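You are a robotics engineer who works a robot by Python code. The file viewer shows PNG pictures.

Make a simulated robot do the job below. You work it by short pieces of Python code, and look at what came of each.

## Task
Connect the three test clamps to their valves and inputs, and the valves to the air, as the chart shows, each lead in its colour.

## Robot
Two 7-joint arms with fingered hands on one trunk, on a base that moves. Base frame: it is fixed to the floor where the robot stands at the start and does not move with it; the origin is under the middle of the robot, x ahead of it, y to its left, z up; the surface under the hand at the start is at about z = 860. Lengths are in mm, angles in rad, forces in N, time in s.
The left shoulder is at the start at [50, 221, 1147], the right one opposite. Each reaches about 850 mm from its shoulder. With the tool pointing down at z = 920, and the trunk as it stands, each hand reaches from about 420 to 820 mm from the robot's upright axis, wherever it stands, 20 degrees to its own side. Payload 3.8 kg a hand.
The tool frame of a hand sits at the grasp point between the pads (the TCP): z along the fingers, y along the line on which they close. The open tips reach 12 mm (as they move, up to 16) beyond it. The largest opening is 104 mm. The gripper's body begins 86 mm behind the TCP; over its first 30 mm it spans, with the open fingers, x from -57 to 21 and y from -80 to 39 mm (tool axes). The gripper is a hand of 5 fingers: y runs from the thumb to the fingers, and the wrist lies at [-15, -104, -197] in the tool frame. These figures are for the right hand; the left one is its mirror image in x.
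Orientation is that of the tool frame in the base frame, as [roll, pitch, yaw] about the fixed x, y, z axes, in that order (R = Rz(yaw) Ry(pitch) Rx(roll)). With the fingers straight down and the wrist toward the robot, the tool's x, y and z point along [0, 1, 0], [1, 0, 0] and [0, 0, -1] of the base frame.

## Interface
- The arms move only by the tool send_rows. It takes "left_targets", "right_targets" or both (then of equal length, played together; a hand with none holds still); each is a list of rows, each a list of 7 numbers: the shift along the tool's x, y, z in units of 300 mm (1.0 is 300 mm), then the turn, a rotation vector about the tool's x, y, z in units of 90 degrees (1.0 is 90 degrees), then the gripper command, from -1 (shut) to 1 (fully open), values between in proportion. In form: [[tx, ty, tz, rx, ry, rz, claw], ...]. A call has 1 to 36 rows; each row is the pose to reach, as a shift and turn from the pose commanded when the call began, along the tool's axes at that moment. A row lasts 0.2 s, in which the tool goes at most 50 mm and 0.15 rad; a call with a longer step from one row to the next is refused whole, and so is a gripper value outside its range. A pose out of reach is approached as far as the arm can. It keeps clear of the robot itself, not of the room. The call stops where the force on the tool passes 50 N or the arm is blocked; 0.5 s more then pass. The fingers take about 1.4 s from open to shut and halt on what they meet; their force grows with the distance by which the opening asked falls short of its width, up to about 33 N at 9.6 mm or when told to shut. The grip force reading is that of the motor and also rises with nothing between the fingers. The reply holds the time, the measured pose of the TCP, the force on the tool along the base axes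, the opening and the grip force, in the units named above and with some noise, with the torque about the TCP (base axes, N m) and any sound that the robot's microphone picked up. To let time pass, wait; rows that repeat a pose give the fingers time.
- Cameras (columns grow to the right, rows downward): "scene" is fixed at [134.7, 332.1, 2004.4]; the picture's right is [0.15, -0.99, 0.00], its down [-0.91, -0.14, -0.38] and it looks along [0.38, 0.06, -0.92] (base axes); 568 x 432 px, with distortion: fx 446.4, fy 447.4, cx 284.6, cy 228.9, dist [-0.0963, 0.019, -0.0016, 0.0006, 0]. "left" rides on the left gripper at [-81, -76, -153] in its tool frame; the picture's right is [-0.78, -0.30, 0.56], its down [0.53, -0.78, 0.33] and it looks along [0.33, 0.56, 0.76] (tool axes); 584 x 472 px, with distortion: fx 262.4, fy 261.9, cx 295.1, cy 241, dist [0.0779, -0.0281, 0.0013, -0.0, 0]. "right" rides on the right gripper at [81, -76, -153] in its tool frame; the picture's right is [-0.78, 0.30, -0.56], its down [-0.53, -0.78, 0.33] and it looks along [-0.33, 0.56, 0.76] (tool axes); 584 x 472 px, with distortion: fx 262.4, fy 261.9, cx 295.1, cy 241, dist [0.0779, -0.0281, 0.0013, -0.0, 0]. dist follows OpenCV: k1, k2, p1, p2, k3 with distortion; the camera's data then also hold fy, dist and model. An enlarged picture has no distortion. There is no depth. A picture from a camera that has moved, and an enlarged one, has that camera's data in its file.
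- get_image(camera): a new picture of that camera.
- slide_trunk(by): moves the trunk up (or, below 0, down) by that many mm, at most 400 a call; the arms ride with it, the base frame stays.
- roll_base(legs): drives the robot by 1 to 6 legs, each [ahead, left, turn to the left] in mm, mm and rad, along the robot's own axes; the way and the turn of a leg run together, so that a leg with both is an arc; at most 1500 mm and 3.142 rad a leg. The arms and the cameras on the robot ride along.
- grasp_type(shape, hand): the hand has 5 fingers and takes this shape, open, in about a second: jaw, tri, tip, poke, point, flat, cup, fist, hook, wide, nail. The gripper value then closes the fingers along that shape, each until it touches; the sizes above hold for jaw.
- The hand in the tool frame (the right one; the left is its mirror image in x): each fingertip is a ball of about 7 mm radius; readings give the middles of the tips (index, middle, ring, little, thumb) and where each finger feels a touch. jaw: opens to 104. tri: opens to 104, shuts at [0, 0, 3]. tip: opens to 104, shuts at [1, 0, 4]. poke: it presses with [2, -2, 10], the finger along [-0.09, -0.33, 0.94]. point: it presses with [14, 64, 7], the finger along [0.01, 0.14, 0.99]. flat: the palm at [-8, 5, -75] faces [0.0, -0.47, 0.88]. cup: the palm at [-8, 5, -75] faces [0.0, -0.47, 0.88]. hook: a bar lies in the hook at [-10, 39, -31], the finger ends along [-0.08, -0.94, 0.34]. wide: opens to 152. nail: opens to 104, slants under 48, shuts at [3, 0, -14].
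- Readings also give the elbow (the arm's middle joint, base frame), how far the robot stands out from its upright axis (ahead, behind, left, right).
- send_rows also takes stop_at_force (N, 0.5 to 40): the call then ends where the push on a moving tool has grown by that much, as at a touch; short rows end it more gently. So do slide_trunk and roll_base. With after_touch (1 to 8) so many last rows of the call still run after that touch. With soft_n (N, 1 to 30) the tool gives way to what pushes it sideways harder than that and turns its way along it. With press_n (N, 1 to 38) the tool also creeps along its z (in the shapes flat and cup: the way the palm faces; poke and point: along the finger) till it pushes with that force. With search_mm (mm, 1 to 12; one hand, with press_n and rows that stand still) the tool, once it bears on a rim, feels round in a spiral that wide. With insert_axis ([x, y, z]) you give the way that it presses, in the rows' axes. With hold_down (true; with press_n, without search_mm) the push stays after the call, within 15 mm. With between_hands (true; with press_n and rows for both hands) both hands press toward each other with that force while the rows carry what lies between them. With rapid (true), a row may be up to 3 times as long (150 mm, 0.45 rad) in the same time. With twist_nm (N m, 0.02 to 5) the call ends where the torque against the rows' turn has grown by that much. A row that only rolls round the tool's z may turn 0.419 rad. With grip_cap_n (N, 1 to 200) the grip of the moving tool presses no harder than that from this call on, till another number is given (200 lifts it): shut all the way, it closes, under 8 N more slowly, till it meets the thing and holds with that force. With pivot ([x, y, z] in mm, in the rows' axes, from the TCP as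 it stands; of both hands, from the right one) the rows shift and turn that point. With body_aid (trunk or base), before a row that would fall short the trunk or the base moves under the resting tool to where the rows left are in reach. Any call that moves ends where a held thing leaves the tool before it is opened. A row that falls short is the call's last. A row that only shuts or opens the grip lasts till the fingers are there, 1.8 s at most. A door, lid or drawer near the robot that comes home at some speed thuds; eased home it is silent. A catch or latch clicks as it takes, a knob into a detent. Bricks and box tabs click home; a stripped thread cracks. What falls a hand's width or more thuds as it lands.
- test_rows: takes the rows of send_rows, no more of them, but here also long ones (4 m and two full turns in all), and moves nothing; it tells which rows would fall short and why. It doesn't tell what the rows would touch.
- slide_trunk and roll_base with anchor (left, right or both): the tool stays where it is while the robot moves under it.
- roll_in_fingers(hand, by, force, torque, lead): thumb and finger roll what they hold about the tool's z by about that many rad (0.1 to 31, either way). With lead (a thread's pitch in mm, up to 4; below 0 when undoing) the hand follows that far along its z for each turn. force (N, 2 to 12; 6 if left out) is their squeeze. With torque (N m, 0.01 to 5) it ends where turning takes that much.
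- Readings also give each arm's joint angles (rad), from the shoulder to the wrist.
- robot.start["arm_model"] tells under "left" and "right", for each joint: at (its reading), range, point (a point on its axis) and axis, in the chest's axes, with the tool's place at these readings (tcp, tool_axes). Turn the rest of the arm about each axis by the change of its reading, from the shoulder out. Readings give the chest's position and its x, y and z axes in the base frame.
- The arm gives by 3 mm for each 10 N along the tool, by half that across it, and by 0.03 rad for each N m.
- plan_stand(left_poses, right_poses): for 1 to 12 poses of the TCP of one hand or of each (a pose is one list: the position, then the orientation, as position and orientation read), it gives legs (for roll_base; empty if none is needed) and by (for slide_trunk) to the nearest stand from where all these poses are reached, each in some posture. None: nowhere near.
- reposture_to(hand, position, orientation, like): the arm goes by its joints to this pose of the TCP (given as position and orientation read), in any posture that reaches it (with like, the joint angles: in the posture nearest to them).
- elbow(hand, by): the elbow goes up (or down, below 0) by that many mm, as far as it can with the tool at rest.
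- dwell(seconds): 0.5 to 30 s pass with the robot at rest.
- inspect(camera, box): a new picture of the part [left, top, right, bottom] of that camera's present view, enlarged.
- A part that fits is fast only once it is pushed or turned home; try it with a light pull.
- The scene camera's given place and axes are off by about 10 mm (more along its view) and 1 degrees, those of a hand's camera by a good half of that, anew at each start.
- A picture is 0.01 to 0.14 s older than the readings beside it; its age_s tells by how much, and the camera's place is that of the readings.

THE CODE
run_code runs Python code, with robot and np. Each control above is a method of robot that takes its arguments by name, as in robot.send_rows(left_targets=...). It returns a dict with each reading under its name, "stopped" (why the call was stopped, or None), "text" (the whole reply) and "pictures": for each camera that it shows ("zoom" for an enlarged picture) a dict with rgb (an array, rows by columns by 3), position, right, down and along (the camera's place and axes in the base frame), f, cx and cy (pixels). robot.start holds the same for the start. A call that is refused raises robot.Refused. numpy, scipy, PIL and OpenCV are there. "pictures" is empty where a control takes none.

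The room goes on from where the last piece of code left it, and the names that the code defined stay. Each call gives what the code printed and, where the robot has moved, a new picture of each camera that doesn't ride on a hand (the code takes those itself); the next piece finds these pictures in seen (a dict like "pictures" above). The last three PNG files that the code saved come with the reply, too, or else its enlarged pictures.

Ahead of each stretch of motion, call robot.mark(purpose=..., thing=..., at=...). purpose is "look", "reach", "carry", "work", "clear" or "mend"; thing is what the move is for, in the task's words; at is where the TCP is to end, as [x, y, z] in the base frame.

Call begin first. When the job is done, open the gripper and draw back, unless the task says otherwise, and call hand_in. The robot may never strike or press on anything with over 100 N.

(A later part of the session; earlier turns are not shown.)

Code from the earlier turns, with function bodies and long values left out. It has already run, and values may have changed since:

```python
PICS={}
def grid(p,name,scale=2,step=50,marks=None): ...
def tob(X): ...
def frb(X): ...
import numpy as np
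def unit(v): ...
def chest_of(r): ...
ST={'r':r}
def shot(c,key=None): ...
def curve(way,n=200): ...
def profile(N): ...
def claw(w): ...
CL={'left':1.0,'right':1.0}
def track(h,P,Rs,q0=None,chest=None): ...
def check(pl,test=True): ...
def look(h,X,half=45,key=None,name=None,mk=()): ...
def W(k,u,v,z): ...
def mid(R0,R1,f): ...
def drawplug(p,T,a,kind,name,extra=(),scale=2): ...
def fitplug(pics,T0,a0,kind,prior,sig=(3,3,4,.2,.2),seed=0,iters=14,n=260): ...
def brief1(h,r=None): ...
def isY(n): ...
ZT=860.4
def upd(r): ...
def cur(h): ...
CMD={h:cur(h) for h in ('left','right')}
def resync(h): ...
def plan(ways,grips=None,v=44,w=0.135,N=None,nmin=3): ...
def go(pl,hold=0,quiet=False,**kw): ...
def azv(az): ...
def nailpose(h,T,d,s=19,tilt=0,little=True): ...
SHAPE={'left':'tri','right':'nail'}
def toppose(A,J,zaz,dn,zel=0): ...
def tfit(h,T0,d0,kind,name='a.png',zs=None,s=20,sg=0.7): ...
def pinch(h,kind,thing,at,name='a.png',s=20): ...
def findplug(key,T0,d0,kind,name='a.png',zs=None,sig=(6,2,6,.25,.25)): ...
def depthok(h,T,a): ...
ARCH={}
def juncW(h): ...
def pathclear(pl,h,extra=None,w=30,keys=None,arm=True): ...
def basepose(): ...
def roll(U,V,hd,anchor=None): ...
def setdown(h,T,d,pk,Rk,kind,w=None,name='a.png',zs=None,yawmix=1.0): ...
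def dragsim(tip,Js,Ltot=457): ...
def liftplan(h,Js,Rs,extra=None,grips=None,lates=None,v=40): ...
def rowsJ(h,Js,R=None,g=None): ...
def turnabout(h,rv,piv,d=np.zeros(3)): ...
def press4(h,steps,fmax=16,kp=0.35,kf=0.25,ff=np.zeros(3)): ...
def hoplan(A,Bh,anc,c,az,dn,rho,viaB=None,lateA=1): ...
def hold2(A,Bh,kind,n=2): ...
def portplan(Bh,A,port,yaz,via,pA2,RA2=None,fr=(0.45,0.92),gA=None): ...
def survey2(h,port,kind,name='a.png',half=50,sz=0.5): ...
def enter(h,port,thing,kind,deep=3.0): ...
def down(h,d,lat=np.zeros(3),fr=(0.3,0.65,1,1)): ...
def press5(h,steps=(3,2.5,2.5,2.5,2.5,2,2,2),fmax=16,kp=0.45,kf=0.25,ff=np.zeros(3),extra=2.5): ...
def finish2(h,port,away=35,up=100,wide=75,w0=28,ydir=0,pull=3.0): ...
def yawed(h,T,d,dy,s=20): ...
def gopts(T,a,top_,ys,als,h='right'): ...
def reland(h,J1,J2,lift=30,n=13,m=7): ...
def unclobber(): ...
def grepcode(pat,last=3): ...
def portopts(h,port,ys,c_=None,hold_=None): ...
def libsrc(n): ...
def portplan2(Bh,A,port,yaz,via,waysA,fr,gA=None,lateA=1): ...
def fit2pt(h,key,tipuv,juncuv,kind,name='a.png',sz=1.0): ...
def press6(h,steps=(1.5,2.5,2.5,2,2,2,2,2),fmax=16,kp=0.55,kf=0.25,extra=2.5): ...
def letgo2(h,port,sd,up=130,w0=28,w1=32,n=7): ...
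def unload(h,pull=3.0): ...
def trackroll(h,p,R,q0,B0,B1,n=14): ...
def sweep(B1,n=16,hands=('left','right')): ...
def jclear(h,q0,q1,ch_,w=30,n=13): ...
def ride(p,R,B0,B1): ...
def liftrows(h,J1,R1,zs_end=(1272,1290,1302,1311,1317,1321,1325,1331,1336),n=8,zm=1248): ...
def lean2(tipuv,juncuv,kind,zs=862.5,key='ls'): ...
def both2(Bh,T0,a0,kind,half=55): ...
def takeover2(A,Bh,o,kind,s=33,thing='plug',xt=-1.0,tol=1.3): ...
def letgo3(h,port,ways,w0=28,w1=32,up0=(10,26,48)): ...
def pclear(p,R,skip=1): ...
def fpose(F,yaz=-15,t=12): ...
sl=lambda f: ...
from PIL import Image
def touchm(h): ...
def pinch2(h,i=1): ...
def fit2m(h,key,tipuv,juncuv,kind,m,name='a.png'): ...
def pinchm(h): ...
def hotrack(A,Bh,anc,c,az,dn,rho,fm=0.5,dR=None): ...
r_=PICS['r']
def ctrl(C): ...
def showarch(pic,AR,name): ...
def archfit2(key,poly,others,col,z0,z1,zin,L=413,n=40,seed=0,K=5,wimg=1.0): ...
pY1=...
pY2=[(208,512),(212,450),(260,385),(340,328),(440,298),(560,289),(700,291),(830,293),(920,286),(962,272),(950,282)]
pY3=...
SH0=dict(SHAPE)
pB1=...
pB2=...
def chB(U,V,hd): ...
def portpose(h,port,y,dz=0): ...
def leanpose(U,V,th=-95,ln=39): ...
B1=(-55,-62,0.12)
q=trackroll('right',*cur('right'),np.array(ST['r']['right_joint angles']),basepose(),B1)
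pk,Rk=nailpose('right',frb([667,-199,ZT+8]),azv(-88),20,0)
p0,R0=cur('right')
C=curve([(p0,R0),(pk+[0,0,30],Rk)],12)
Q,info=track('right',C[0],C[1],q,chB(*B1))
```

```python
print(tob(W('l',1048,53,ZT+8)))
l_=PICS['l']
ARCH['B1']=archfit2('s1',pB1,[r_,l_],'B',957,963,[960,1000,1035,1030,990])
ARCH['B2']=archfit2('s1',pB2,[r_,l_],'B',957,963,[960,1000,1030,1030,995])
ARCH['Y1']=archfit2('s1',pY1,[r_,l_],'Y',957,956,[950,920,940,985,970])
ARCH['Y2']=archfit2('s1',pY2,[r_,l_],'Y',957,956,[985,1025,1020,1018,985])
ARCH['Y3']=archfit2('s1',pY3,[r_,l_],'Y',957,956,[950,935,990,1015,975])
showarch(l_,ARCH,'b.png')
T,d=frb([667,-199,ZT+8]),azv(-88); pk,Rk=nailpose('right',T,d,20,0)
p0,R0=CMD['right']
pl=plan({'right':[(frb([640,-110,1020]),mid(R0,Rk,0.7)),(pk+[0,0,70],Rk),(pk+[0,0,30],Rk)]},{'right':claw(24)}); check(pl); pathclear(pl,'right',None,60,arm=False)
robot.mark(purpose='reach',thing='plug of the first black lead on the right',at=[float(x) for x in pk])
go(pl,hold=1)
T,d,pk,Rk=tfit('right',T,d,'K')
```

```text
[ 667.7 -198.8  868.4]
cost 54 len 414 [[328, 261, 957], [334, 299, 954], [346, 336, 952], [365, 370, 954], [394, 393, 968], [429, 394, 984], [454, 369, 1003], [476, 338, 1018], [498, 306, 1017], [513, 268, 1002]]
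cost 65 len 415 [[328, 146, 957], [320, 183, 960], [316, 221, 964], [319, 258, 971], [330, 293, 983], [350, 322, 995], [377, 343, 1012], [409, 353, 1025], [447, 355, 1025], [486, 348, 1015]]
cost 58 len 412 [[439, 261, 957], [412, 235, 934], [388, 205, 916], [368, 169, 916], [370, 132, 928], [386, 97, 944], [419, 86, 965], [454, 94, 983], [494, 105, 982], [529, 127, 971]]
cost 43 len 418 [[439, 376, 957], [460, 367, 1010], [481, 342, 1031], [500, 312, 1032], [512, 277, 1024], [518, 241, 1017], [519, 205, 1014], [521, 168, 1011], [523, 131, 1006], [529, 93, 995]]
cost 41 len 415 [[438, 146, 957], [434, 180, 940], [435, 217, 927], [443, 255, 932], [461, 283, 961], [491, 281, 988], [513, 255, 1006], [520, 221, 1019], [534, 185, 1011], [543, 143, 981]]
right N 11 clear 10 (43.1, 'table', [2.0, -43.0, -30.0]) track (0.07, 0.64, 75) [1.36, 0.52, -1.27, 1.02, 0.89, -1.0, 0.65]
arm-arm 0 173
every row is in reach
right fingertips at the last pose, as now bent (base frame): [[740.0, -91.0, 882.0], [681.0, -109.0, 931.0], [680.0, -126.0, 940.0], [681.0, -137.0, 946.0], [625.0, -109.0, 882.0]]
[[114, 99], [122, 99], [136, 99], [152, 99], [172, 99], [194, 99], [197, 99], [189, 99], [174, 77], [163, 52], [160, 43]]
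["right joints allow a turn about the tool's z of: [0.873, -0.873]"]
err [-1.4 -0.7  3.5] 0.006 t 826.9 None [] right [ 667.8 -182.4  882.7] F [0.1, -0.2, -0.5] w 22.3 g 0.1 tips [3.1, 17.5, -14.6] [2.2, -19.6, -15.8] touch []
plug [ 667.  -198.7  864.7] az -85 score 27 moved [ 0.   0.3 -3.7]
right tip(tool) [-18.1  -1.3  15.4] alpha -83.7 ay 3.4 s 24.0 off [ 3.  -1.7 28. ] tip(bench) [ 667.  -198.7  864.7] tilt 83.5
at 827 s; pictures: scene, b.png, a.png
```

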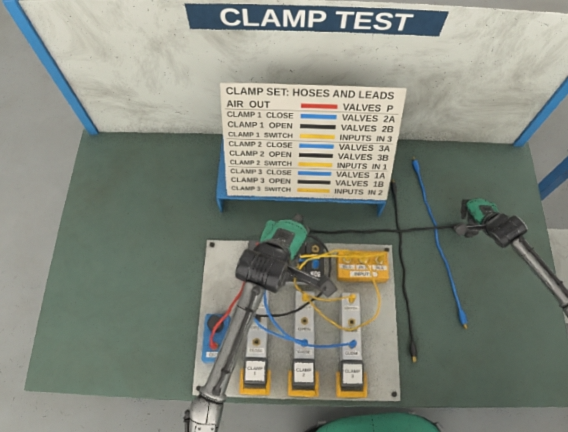

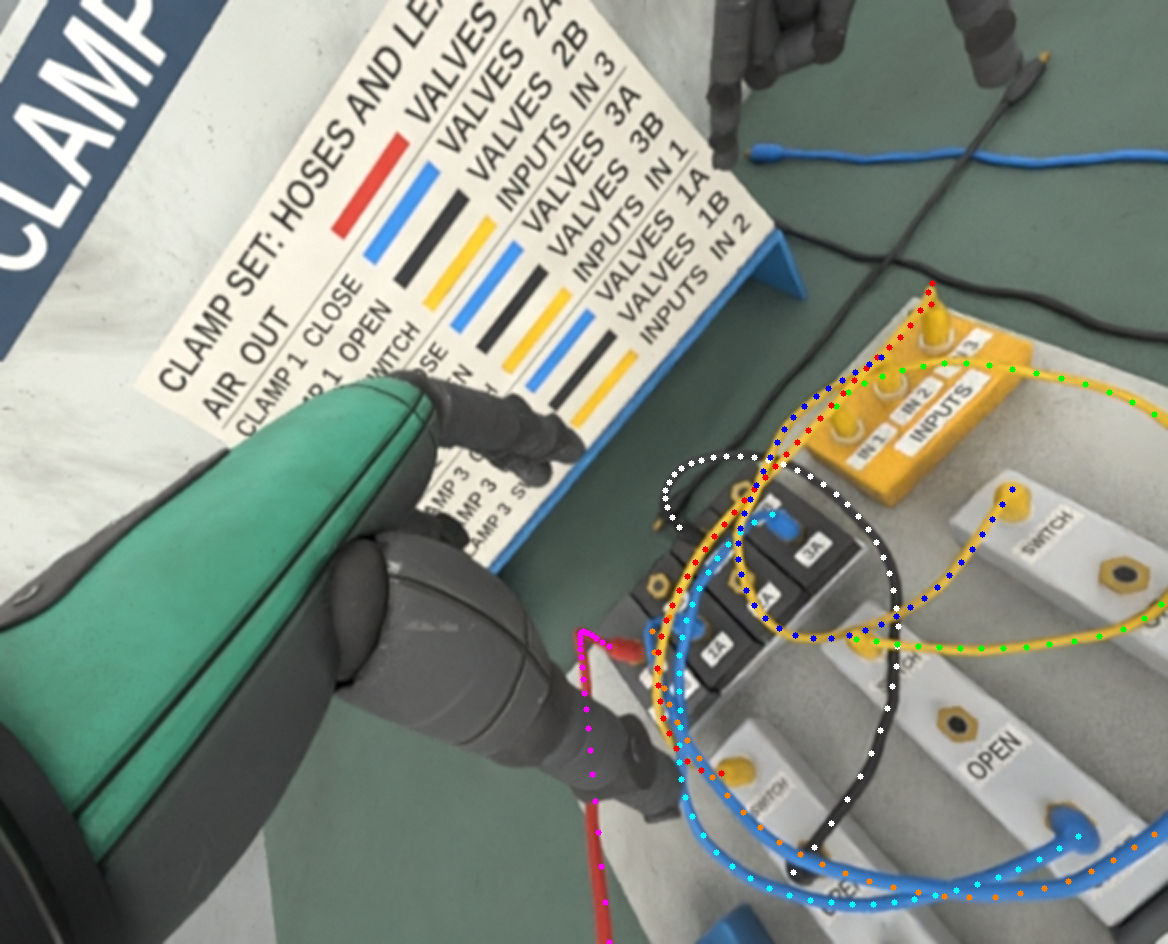

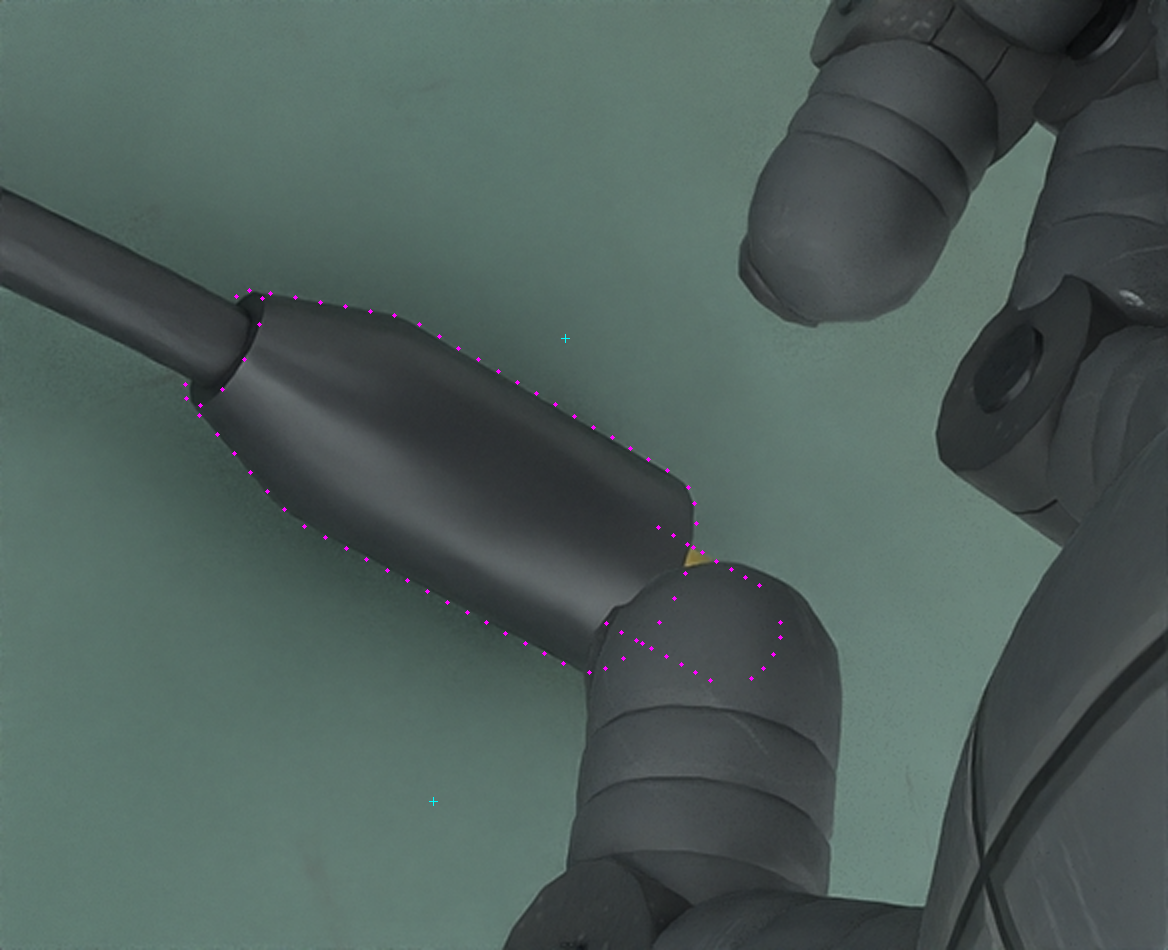

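```python
T,a=setdown('right',T,d,pk,Rk,'K'); print(depthok('right',T,a), ST['r']['right_fingertips'], ST['r']['right_touch'])
```

```text
["right joints allow a turn about the tool's z of: [1.047, -0.698]"]
err [0.5 0.4 1.2] 0.006 t 828.1 None [] right [ 664.7 -181.4  856.2] F [0.0, 0.6, -0.1] w 23.1 g 0.1 tips [2.0, 18.7, -12.8] [2.3, -20.3, -15.0] touch []
t 829.1 None [] right [ 665.3 -182.9  853.5] F [-0.2, -0.5, 3.6] w 23.9 g 0.0 tips [2.4, 19.5, -14.0] [2.3, -20.3, -15.0] touch [[5.5, 13.3, -7.2], [1.4, -20.0, -7.3]]
score 34 right tip(tool) [-18.5   2.1 -13.2] alpha -85.2 ay -0.1 s 20.9 off [-0.   2.5 -0.4] tip(bench) [ 667.8 -200.3  865.1] tilt 85.2
True [[2.4, 19.5, -14.0], [-9.5, -3.9, -47.3], [-24.8, -6.7, -55.3], [-35.9, -7.7, -62.2], [2.3, -20.3, -15.0]] [[5.5, 13.3, -7.2], None, None, None, [1.4, -20.0, -7.3]]
at 829 s; pictures: scene, a.png
```

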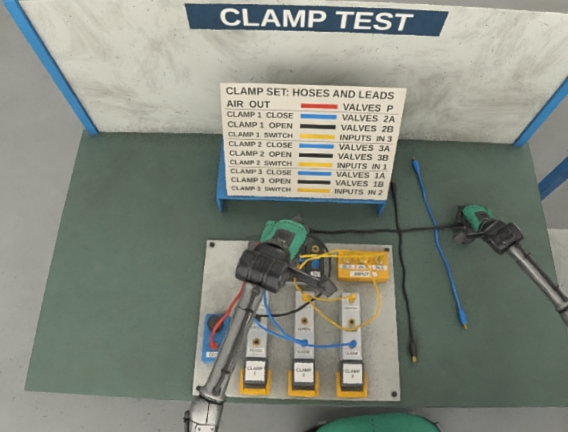

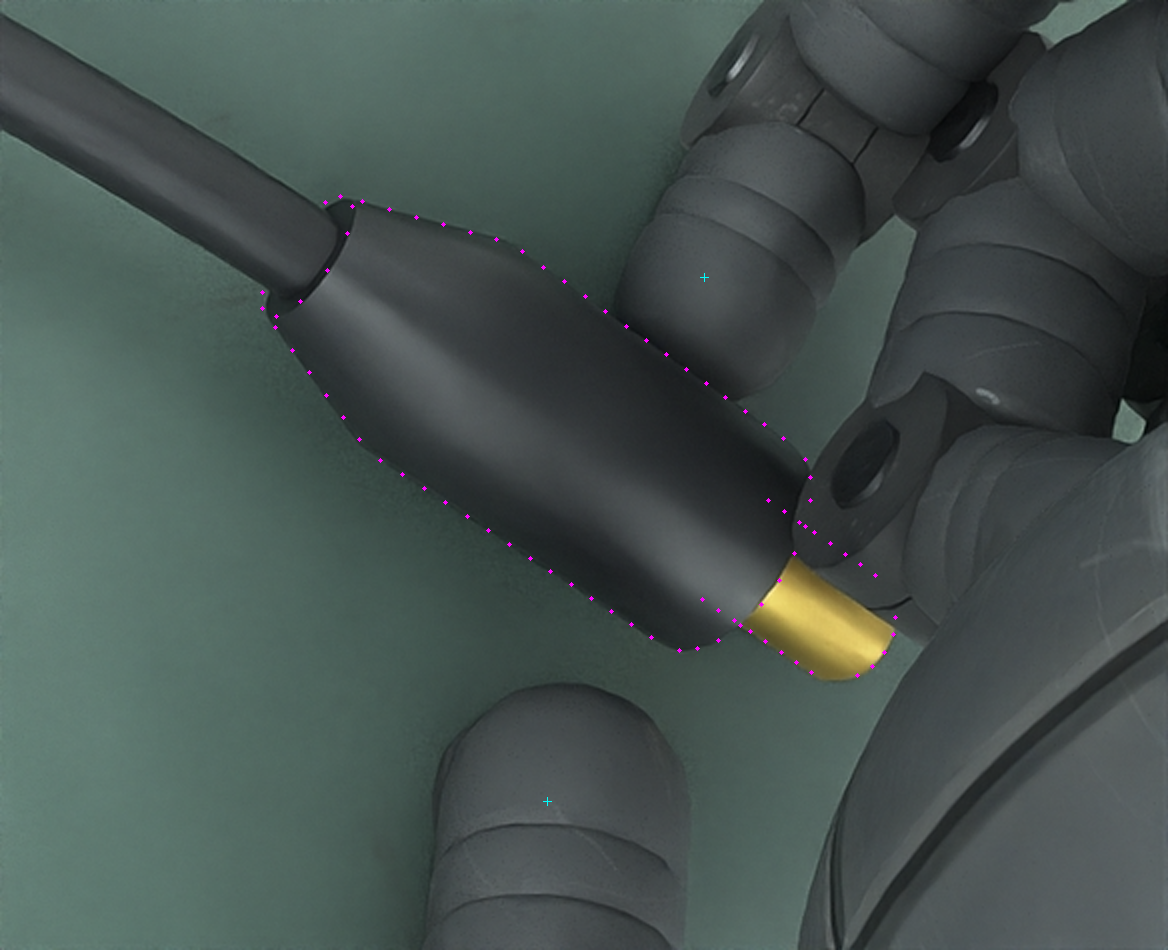

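```python
pinch('right','K','first black lead on the right',frb([460,-310,1320]))
RT=toppose('right',[0,0,0],25,-58,-32)[1]; R0_=cur('right')[1]; print(tob(juncW('right')))
Js=[[664,-200,965],[660,-262,1060],[630,-305,1160],[560,-325,1235]]
o_=dragsim([642,315],[tob(juncW('right'))]+Js+[[490,-325,1285],[462,-322,1311],[455,-320,1322]]); print(o_[::4].round().astype(int).tolist())
pl=liftplan('right',Js,[mid(R0_,RT,f) for f in (0.12,0.35,0.62,0.85)],v=30); check(pl)
```

```text
t 829.8 None [] right [ 665.1 -181.7  853.7] F [1.2, 0.0, 5.2] w 14.3 g 4.7 tips [3.7, 13.0, -15.3] [0.4, -16.0, -15.0] touch [[5.1, 11.1, -9.4], [1.8, -11.3, -11.7]]
["right joints allow a turn about the tool's z of: [1.047, -0.873]"]
err [1.9 0.2 1.2] 0.01 t 830.9 None [] right [ 663.2 -181.8  875.5] F [0.1, -0.3, -0.6] w 10.9 g 12.0 tips [3.2, 11.9, -14.0] [1.9, -13.3, -16.3] touch [[3.4, 7.2, -15.9], [2.2, -7.5, -17.0]]
   moved [-1.9 -0.2 22.8]
score 44 right tip(tool) [-18.6   0.7 -14.2] alpha -87.5 ay 2.6 s 21.2 off [0.  0.5 0. ] tip(bench) [ 664.3 -200.5  889.2] tilt 87.6
[ 657.1 -151.   891.3]
[[643, 285, 92, 466], [644, 253, 92, 440], [645, 226, 93, 426], [647, 176, 92, 425], [649, 133, 92, 395], [649, 79, 89, 380], [647, 30, 87, 335], [640, -25, 80, 311], [628, -75, 75, 259], [608, -127, 66, 232], [581, -175, 59, 175], [554, -215, 54, 148], [522, -254, 49, 90], [493, -285, 46, 63]]
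right N 17 clear 0 (41.1, 'table', [2.0, -39.0, -30.0]) track (0.4, 0.8, 33) [1.17, 0.94, -0.21, 1.38, 1.72, -1.21, -1.22]
arm-arm 0 375
every row is in reach
right fingertips at the last pose, as now bent (base frame): [[619.0, -252.0, 1255.0], [598.0, -285.0, 1284.0], [605.0, -294.0, 1296.0], [610.0, -300.0, 1307.0], [619.0, -275.0, 1246.0]]
at 831 s; pictures: scene, a.png
```

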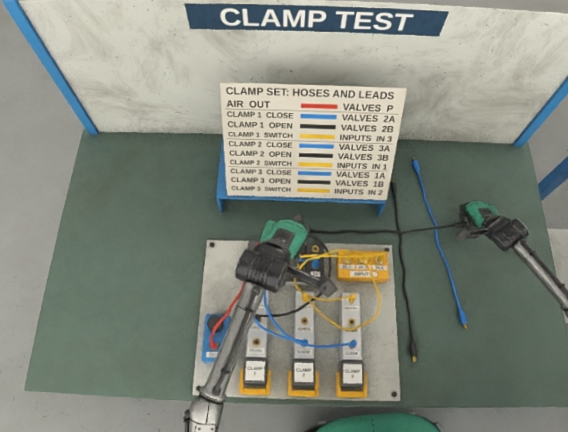

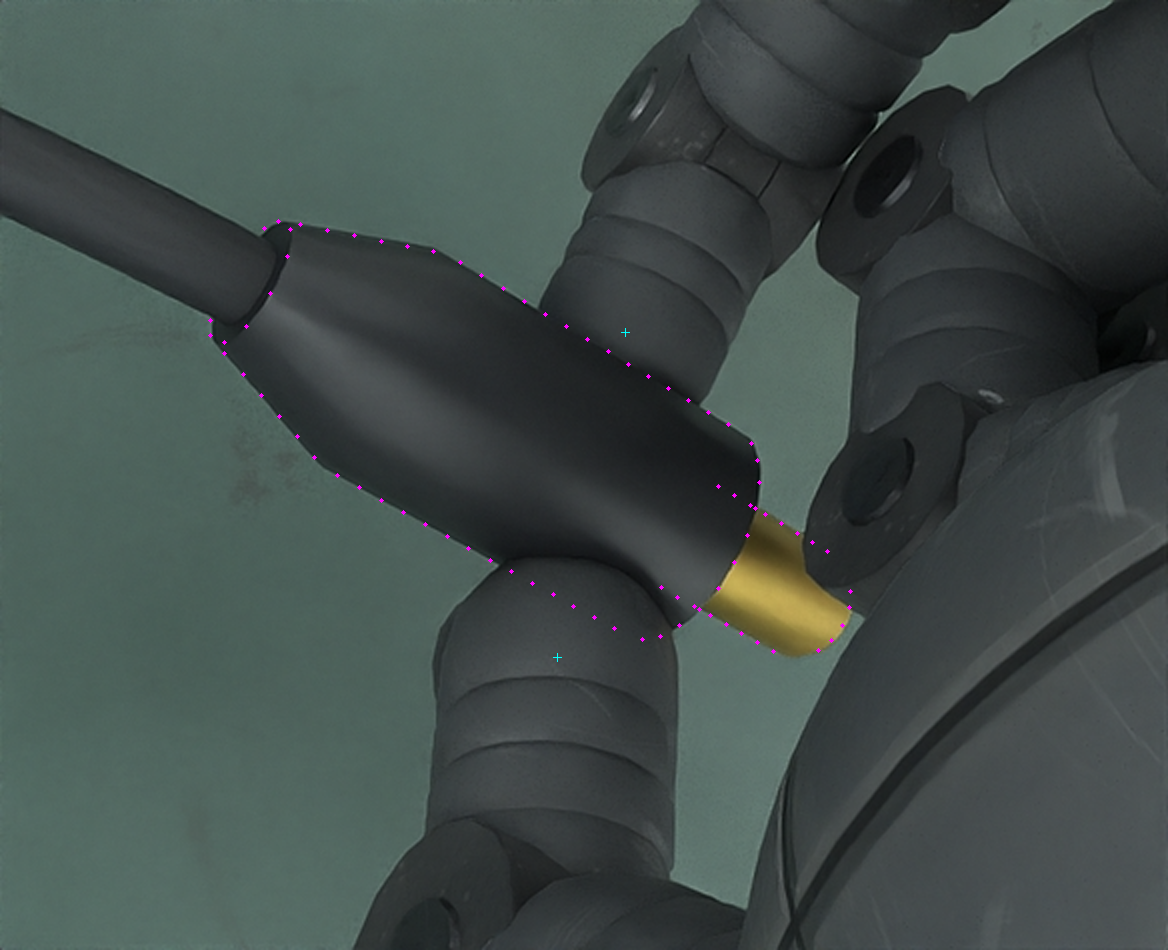

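```python
go(pl,hold=0)
z=look('scene',frb([590,-120,880]),100,'sr'); grid(z,'a.png')
```

```text
["right joints allow a turn about the tool's z of: [0.524, -1.92]"]
err [-3.2  1.3  2.9] 0.008 t 835.1 None [] right [ 595.4 -333.9 1241.1] F [0.4, 0.0, -0.3] w 10.5 g 11.9 tips [4.1, 10.7, -13.5] [2.6, -13.9, -15.9] touch [[3.5, 7.9, -15.1], [3.0, -7.6, -16.7]]
at 835 s; pictures: scene, a.png
```

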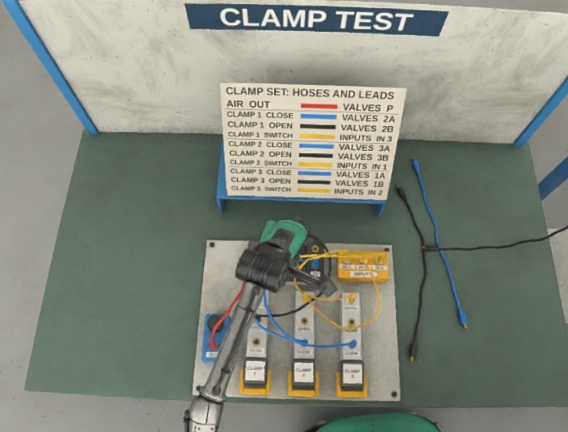

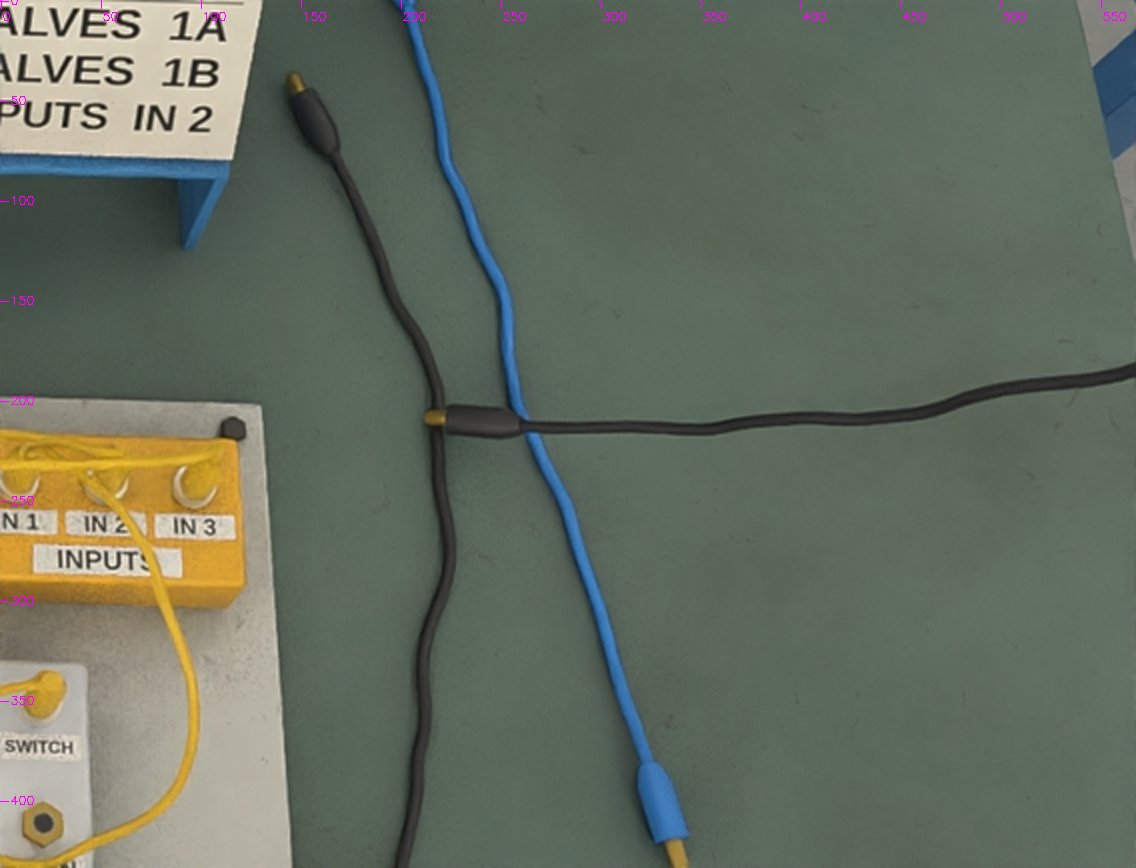

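```python
pl=liftrows('right',[458,-320],RT,zs_end=(1262,1274,1285,1294,1302,1308,1313,1317,1320,1323,1326,1329,1332),n=6); check(pl)
go(pl,hold=0); print(tob(juncW('right')))
z=look('scene',frb([520,-230,880]),80,'sr'); grid(z,'a.png')
```

```text
{'right': (19, 0.039)}
right N 19 clear 0 (99.0, 'table', [2.0, 15.0, -14.0]) track (0.15, 0.46, 45) [1.42, 1.27, -0.48, 1.54, 2.2, -1.17, -1.31]
arm-arm 8 521
every row is in reach
right fingertips at the last pose, as now bent (base frame): [[510.0, -255.0, 1358.0], [490.0, -289.0, 1384.0], [495.0, -297.0, 1398.0], [500.0, -302.0, 1410.0], [514.0, -277.0, 1348.0]]
["right joints allow a turn about the tool's z of: [0.698, -2.094]"]
err [ 0.1 -0.6  0.3] 0.003 t 839.9 None [] right [ 489.5 -321.3 1346.8] F [0.7, -0.3, -1.2] w 10.3 g 12.6 tips [4.1, 11.5, -14.8] [3.1, -15.3, -15.1] touch [[4.2, 5.7, -14.0], [3.3, -9.0, -15.7]]
[ 457.9 -319.4 1331.7]
at 840 s; pictures: scene, a.png
```

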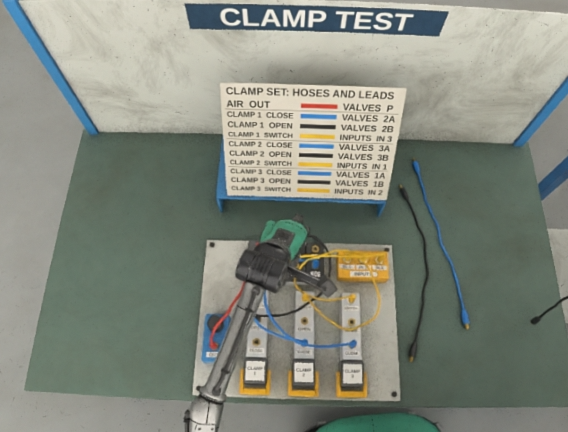

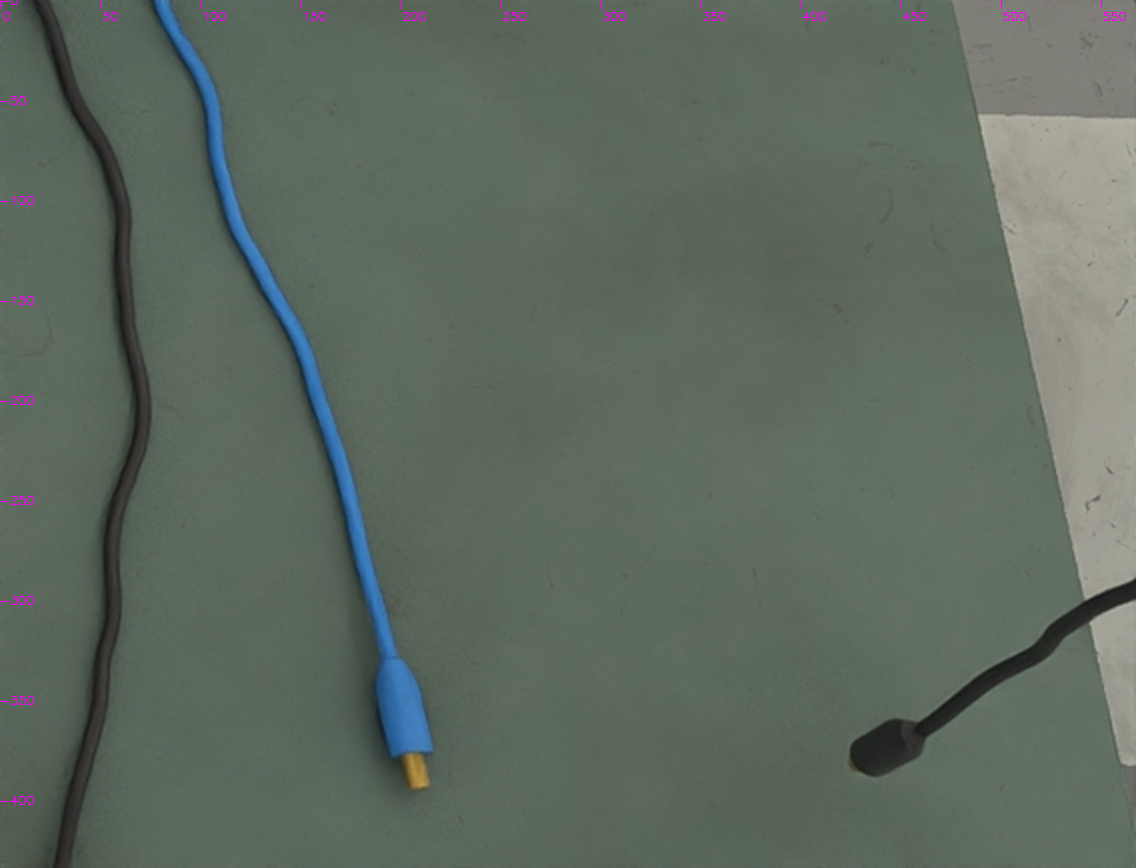

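```python
Js=[[458,-320,1326],[458,-320,1319],[458,-319,1314],[458,-316,1312],[458,-310,1311.5],[458,-300,1311],[458,-288,1311],[458,-275,1311],[458,-262,1311],[458,-251,1311],[458,-244,1311],[458,-240,1311],[458,-240,1311]]
go(rowsJ('right',Js)); print(tob(juncW('right')))
ims=[]
for i in range(3):
    z=look('scene',frb([450,-262,885]),22,'ls'); ims.append(z['rgb'])
    if i<2: upd(robot.dwell(seconds=0.5))
Image.fromarray(np.hstack(ims)).save('b.png'); grid(z,'a.png')
```

```text
["right joints allow a turn about the tool's z of: [0.524, -2.443]"]
err [ 0.7 -0.6 -0.7] 0.001 t 846.3 None [] right [ 488.6 -239.4 1326.7] F [-0.2, -0.9, -0.1] w 9.6 g 11.8 tips [3.4, 10.8, -14.0] [2.2, -14.8, -15.2] touch [[2.1, 7.4, -15.7], [1.9, -8.1, -16.3]]
[ 457.4 -240.  1312. ]
at 848 s; pictures: scene, b.png, a.png
```

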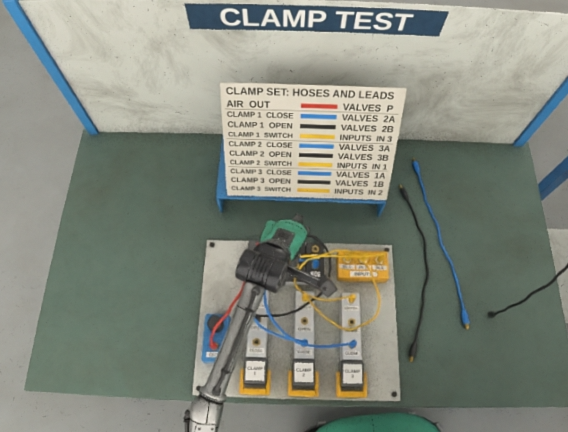

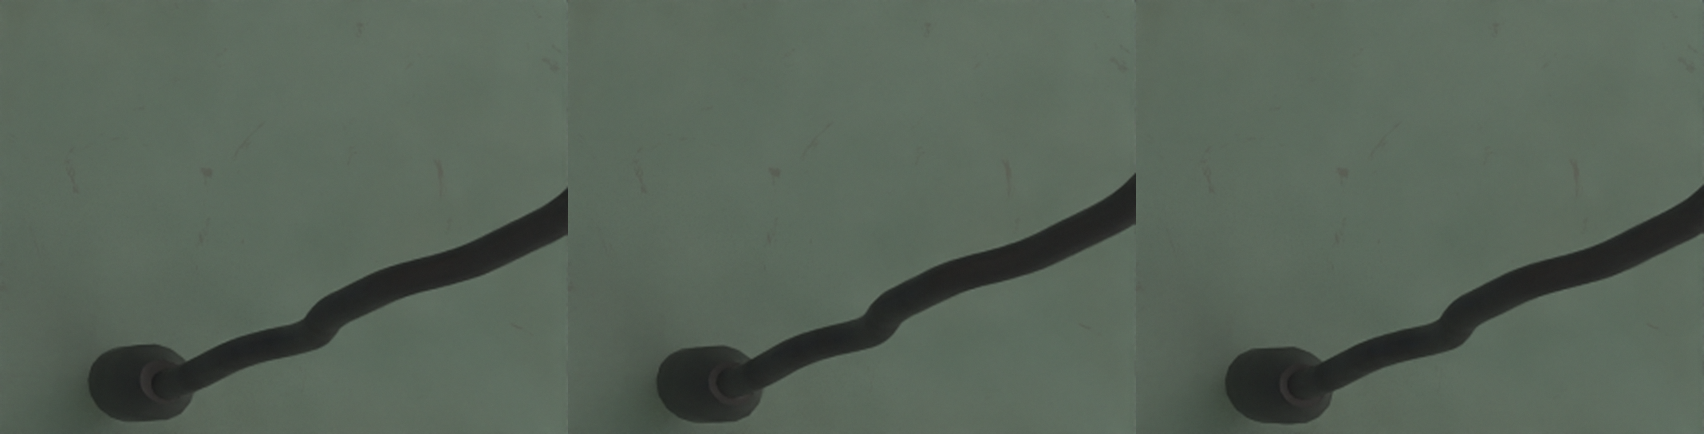

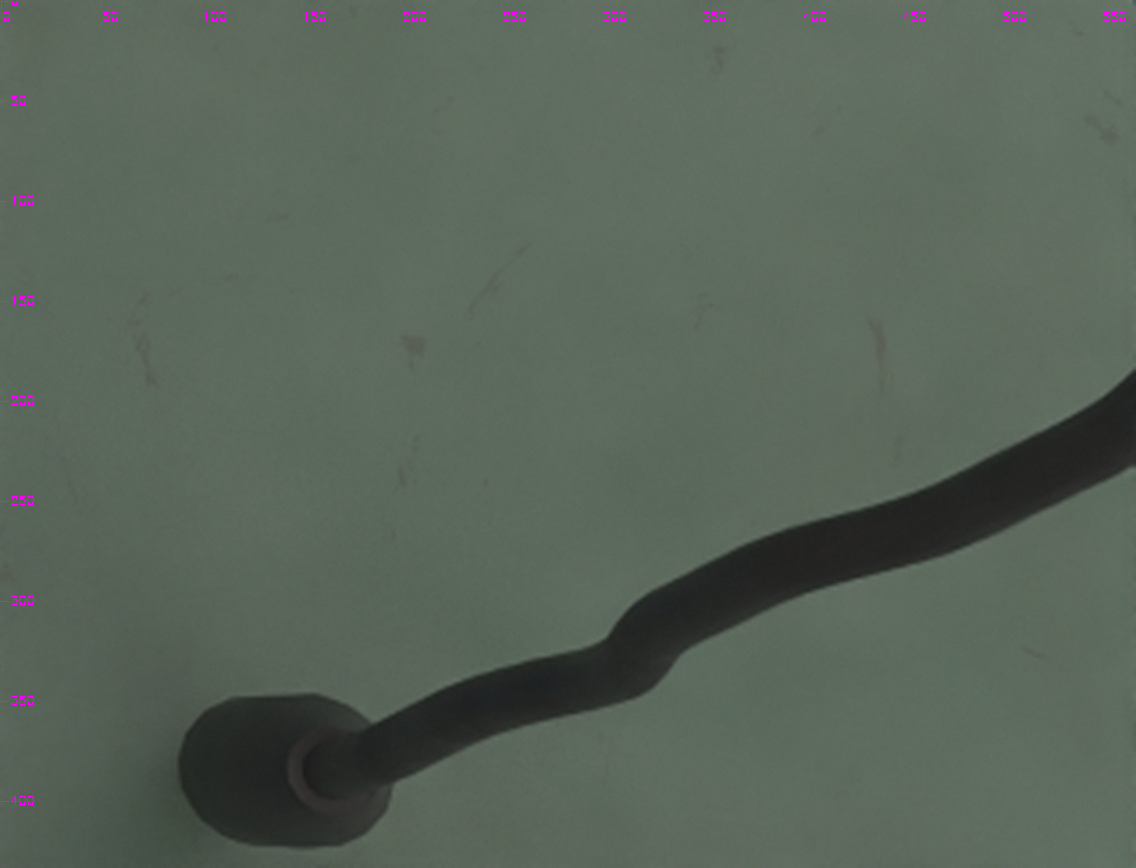

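```python
J=W('ls',328,770,906); F_=W('ls',252,768,875); a0=unit(F_-J); T0=J+a0*50; print(tob(J),tob(T0),tob(a0*100))
zl=look('left',T0-a0*25,20,'ll'); grid(zl,'b.png')
T,a,sc,sd=fitplug([PICS['ls']],T0,a0,'K',lambda T,a:[(T[2]-862.5)/1.0]+list((a-a0)/0.2),sig=(3,3,2,.12,.12)); print(tob(T),tob(a*100),sc,'lean %.0f toward %.0f'%(np.degrees(np.arccos(-a[2])),np.degrees(np.arctan2(*tob(a)[[1,0]])))); drawplug(PICS['ls'],T,a,'K','a.png')
```

```text
[ 409.7 -219.3  906. ] [ 419.8 -229.6  858.2] [ 20.3 -20.8 -95.7]
[ 418.8 -229.9  862.4] [ 20.4 -24.  -94.9] 33.3921213402993 lean 18 toward -50
at 848 s; pictures: b.png, a.png
```

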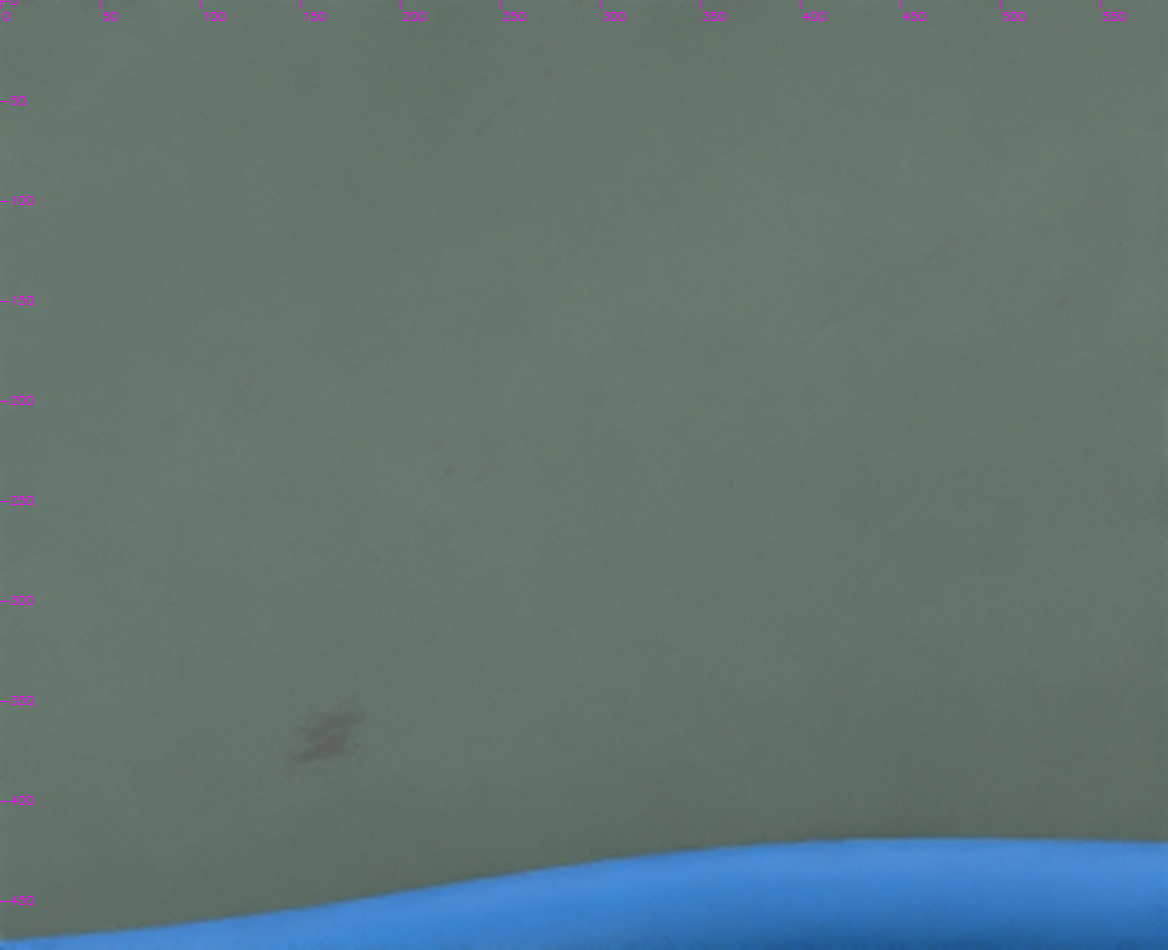

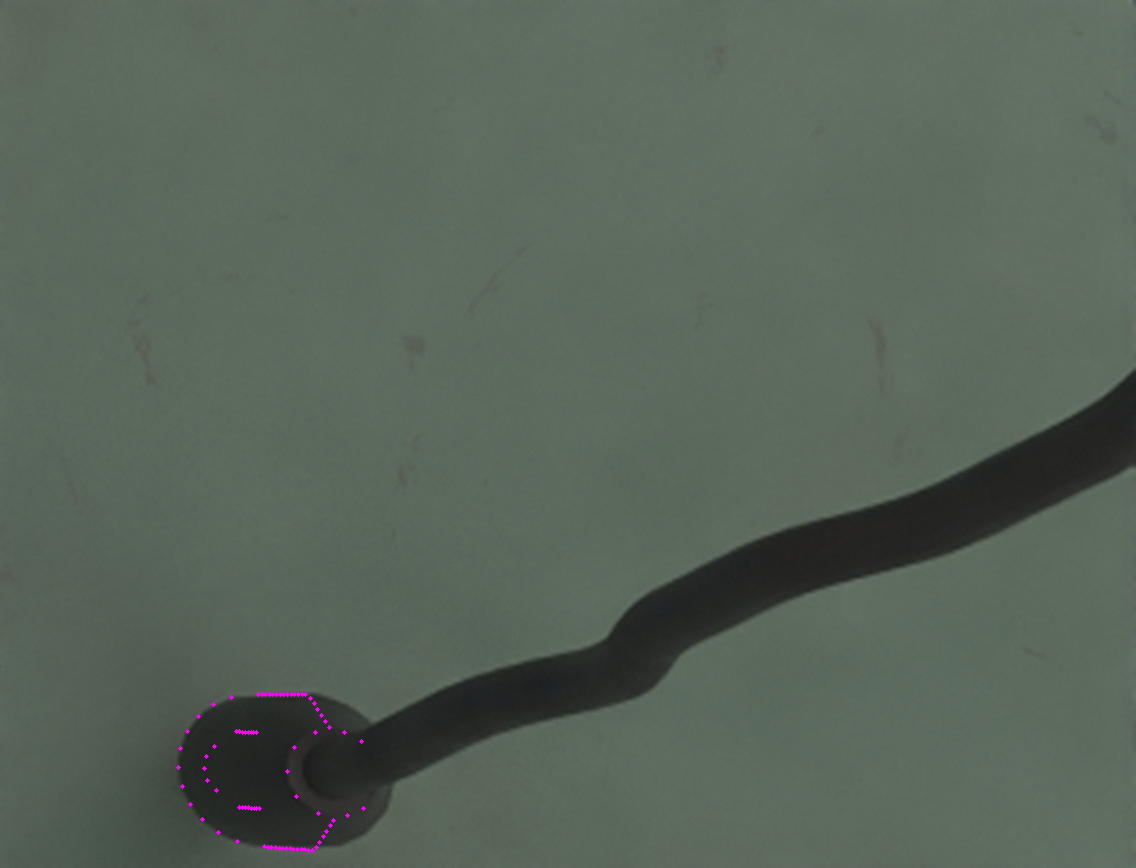

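```python
J0=np.array([458,-240,1311.]); J1=np.array([470,-218,1302.]); f=np.r_[profile(6)[0],1]
go(rowsJ('right',[J0+(J1-J0)*x for x in f])); print(tob(juncW('right')))
z=look('scene',frb([425,-215,885]),22,'ls'); grid(z,'a.png')
```

```text
["right joints allow a turn about the tool's z of: [0.524, -2.443]"]
err [ 0.5 -0.8 -0.3] 0.003 t 849.4 None [] right [ 502.5 -218.8 1318. ] F [0.4, 0.8, 0.9] w 9.6 g 12.4 tips [3.4, 10.8, -14.0] [2.2, -14.8, -15.2] touch [[2.7, 6.8, -14.9], [1.7, -9.4, -16.2]]
[ 470.1 -217.6 1301.7]
at 850 s; pictures: scene, a.png
```

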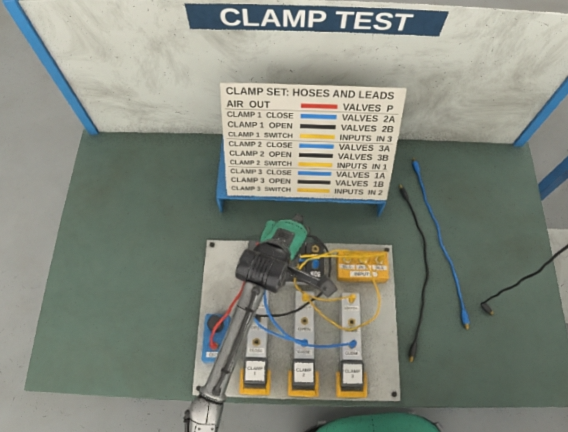

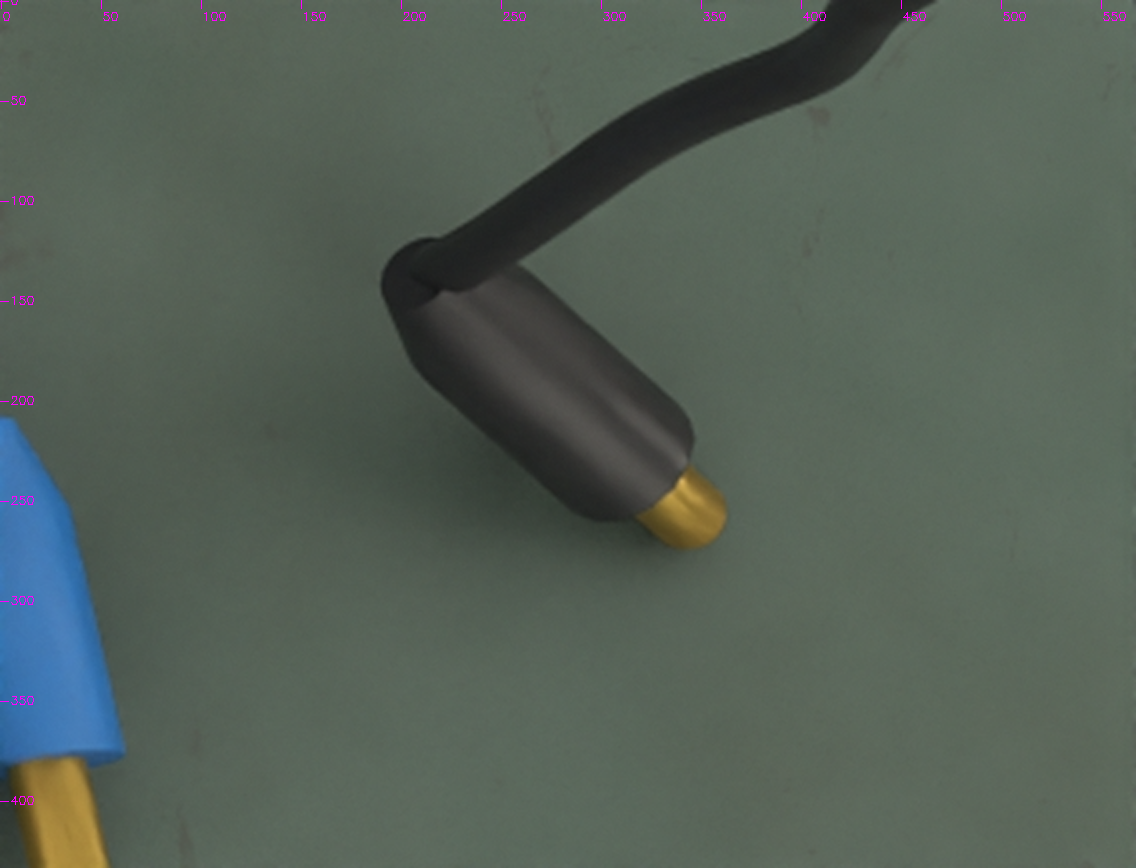

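```python
upd(robot.dwell(seconds=0.6)); z=look('scene',frb([425,-215,885]),22,'ls'); grid(z,'b.png')
T0,a0=lean2((700,522),(418,275),'K',zs=863.5)
T,a,sc,sd=fitplug([PICS['ls']],T0,a0,'K',lambda T,a:[(T[2]-863.5)/1.0]+list((a-a0)/0.2),sig=(3,3,2,.12,.12)); print(tob(T),tob(a*100),sc,'lean %.0f toward %.0f'%(np.degrees(np.arccos(-a[2])),np.degrees(np.arctan2(*tob(a)[[1,0]])))); drawplug(PICS['ls'],T,a,'K','a.png')
gopts(T,a,juncW('right'),[-40,-25,-10,5],[3.5],h='left')
```

```text
[ 421.1 -236.5  863.5] [ 441.  -198.5  889.2] [-39.8 -76.  -51.5] lean 59 toward -118
[ 419.  -231.7  863.6] [ -6.3 -84.4 -53.3] 30.879804459885914 lean 58 toward -94
-40 3.5 (0.35, 58, 50) 9 (11.3, 'table') pre (4.0, 'table') (0.23, 27, 35)
-25 3.5 (0.28, 70, 45) 13 (9.3, 'table') pre (1.1, 'table') (0.35, 39, 46)
-10 3.5 (0.4, 80, 55) 16 (7.1, 'table') pre (-1.5, 'table') (0.32, 51, 45)
5 3.5 (0.52, 90, 66) 20 (5.1, 'table') pre (-3.4, 'table') (0.44, 63, 56)
at 854 s; pictures: scene, b.png, a.png
```

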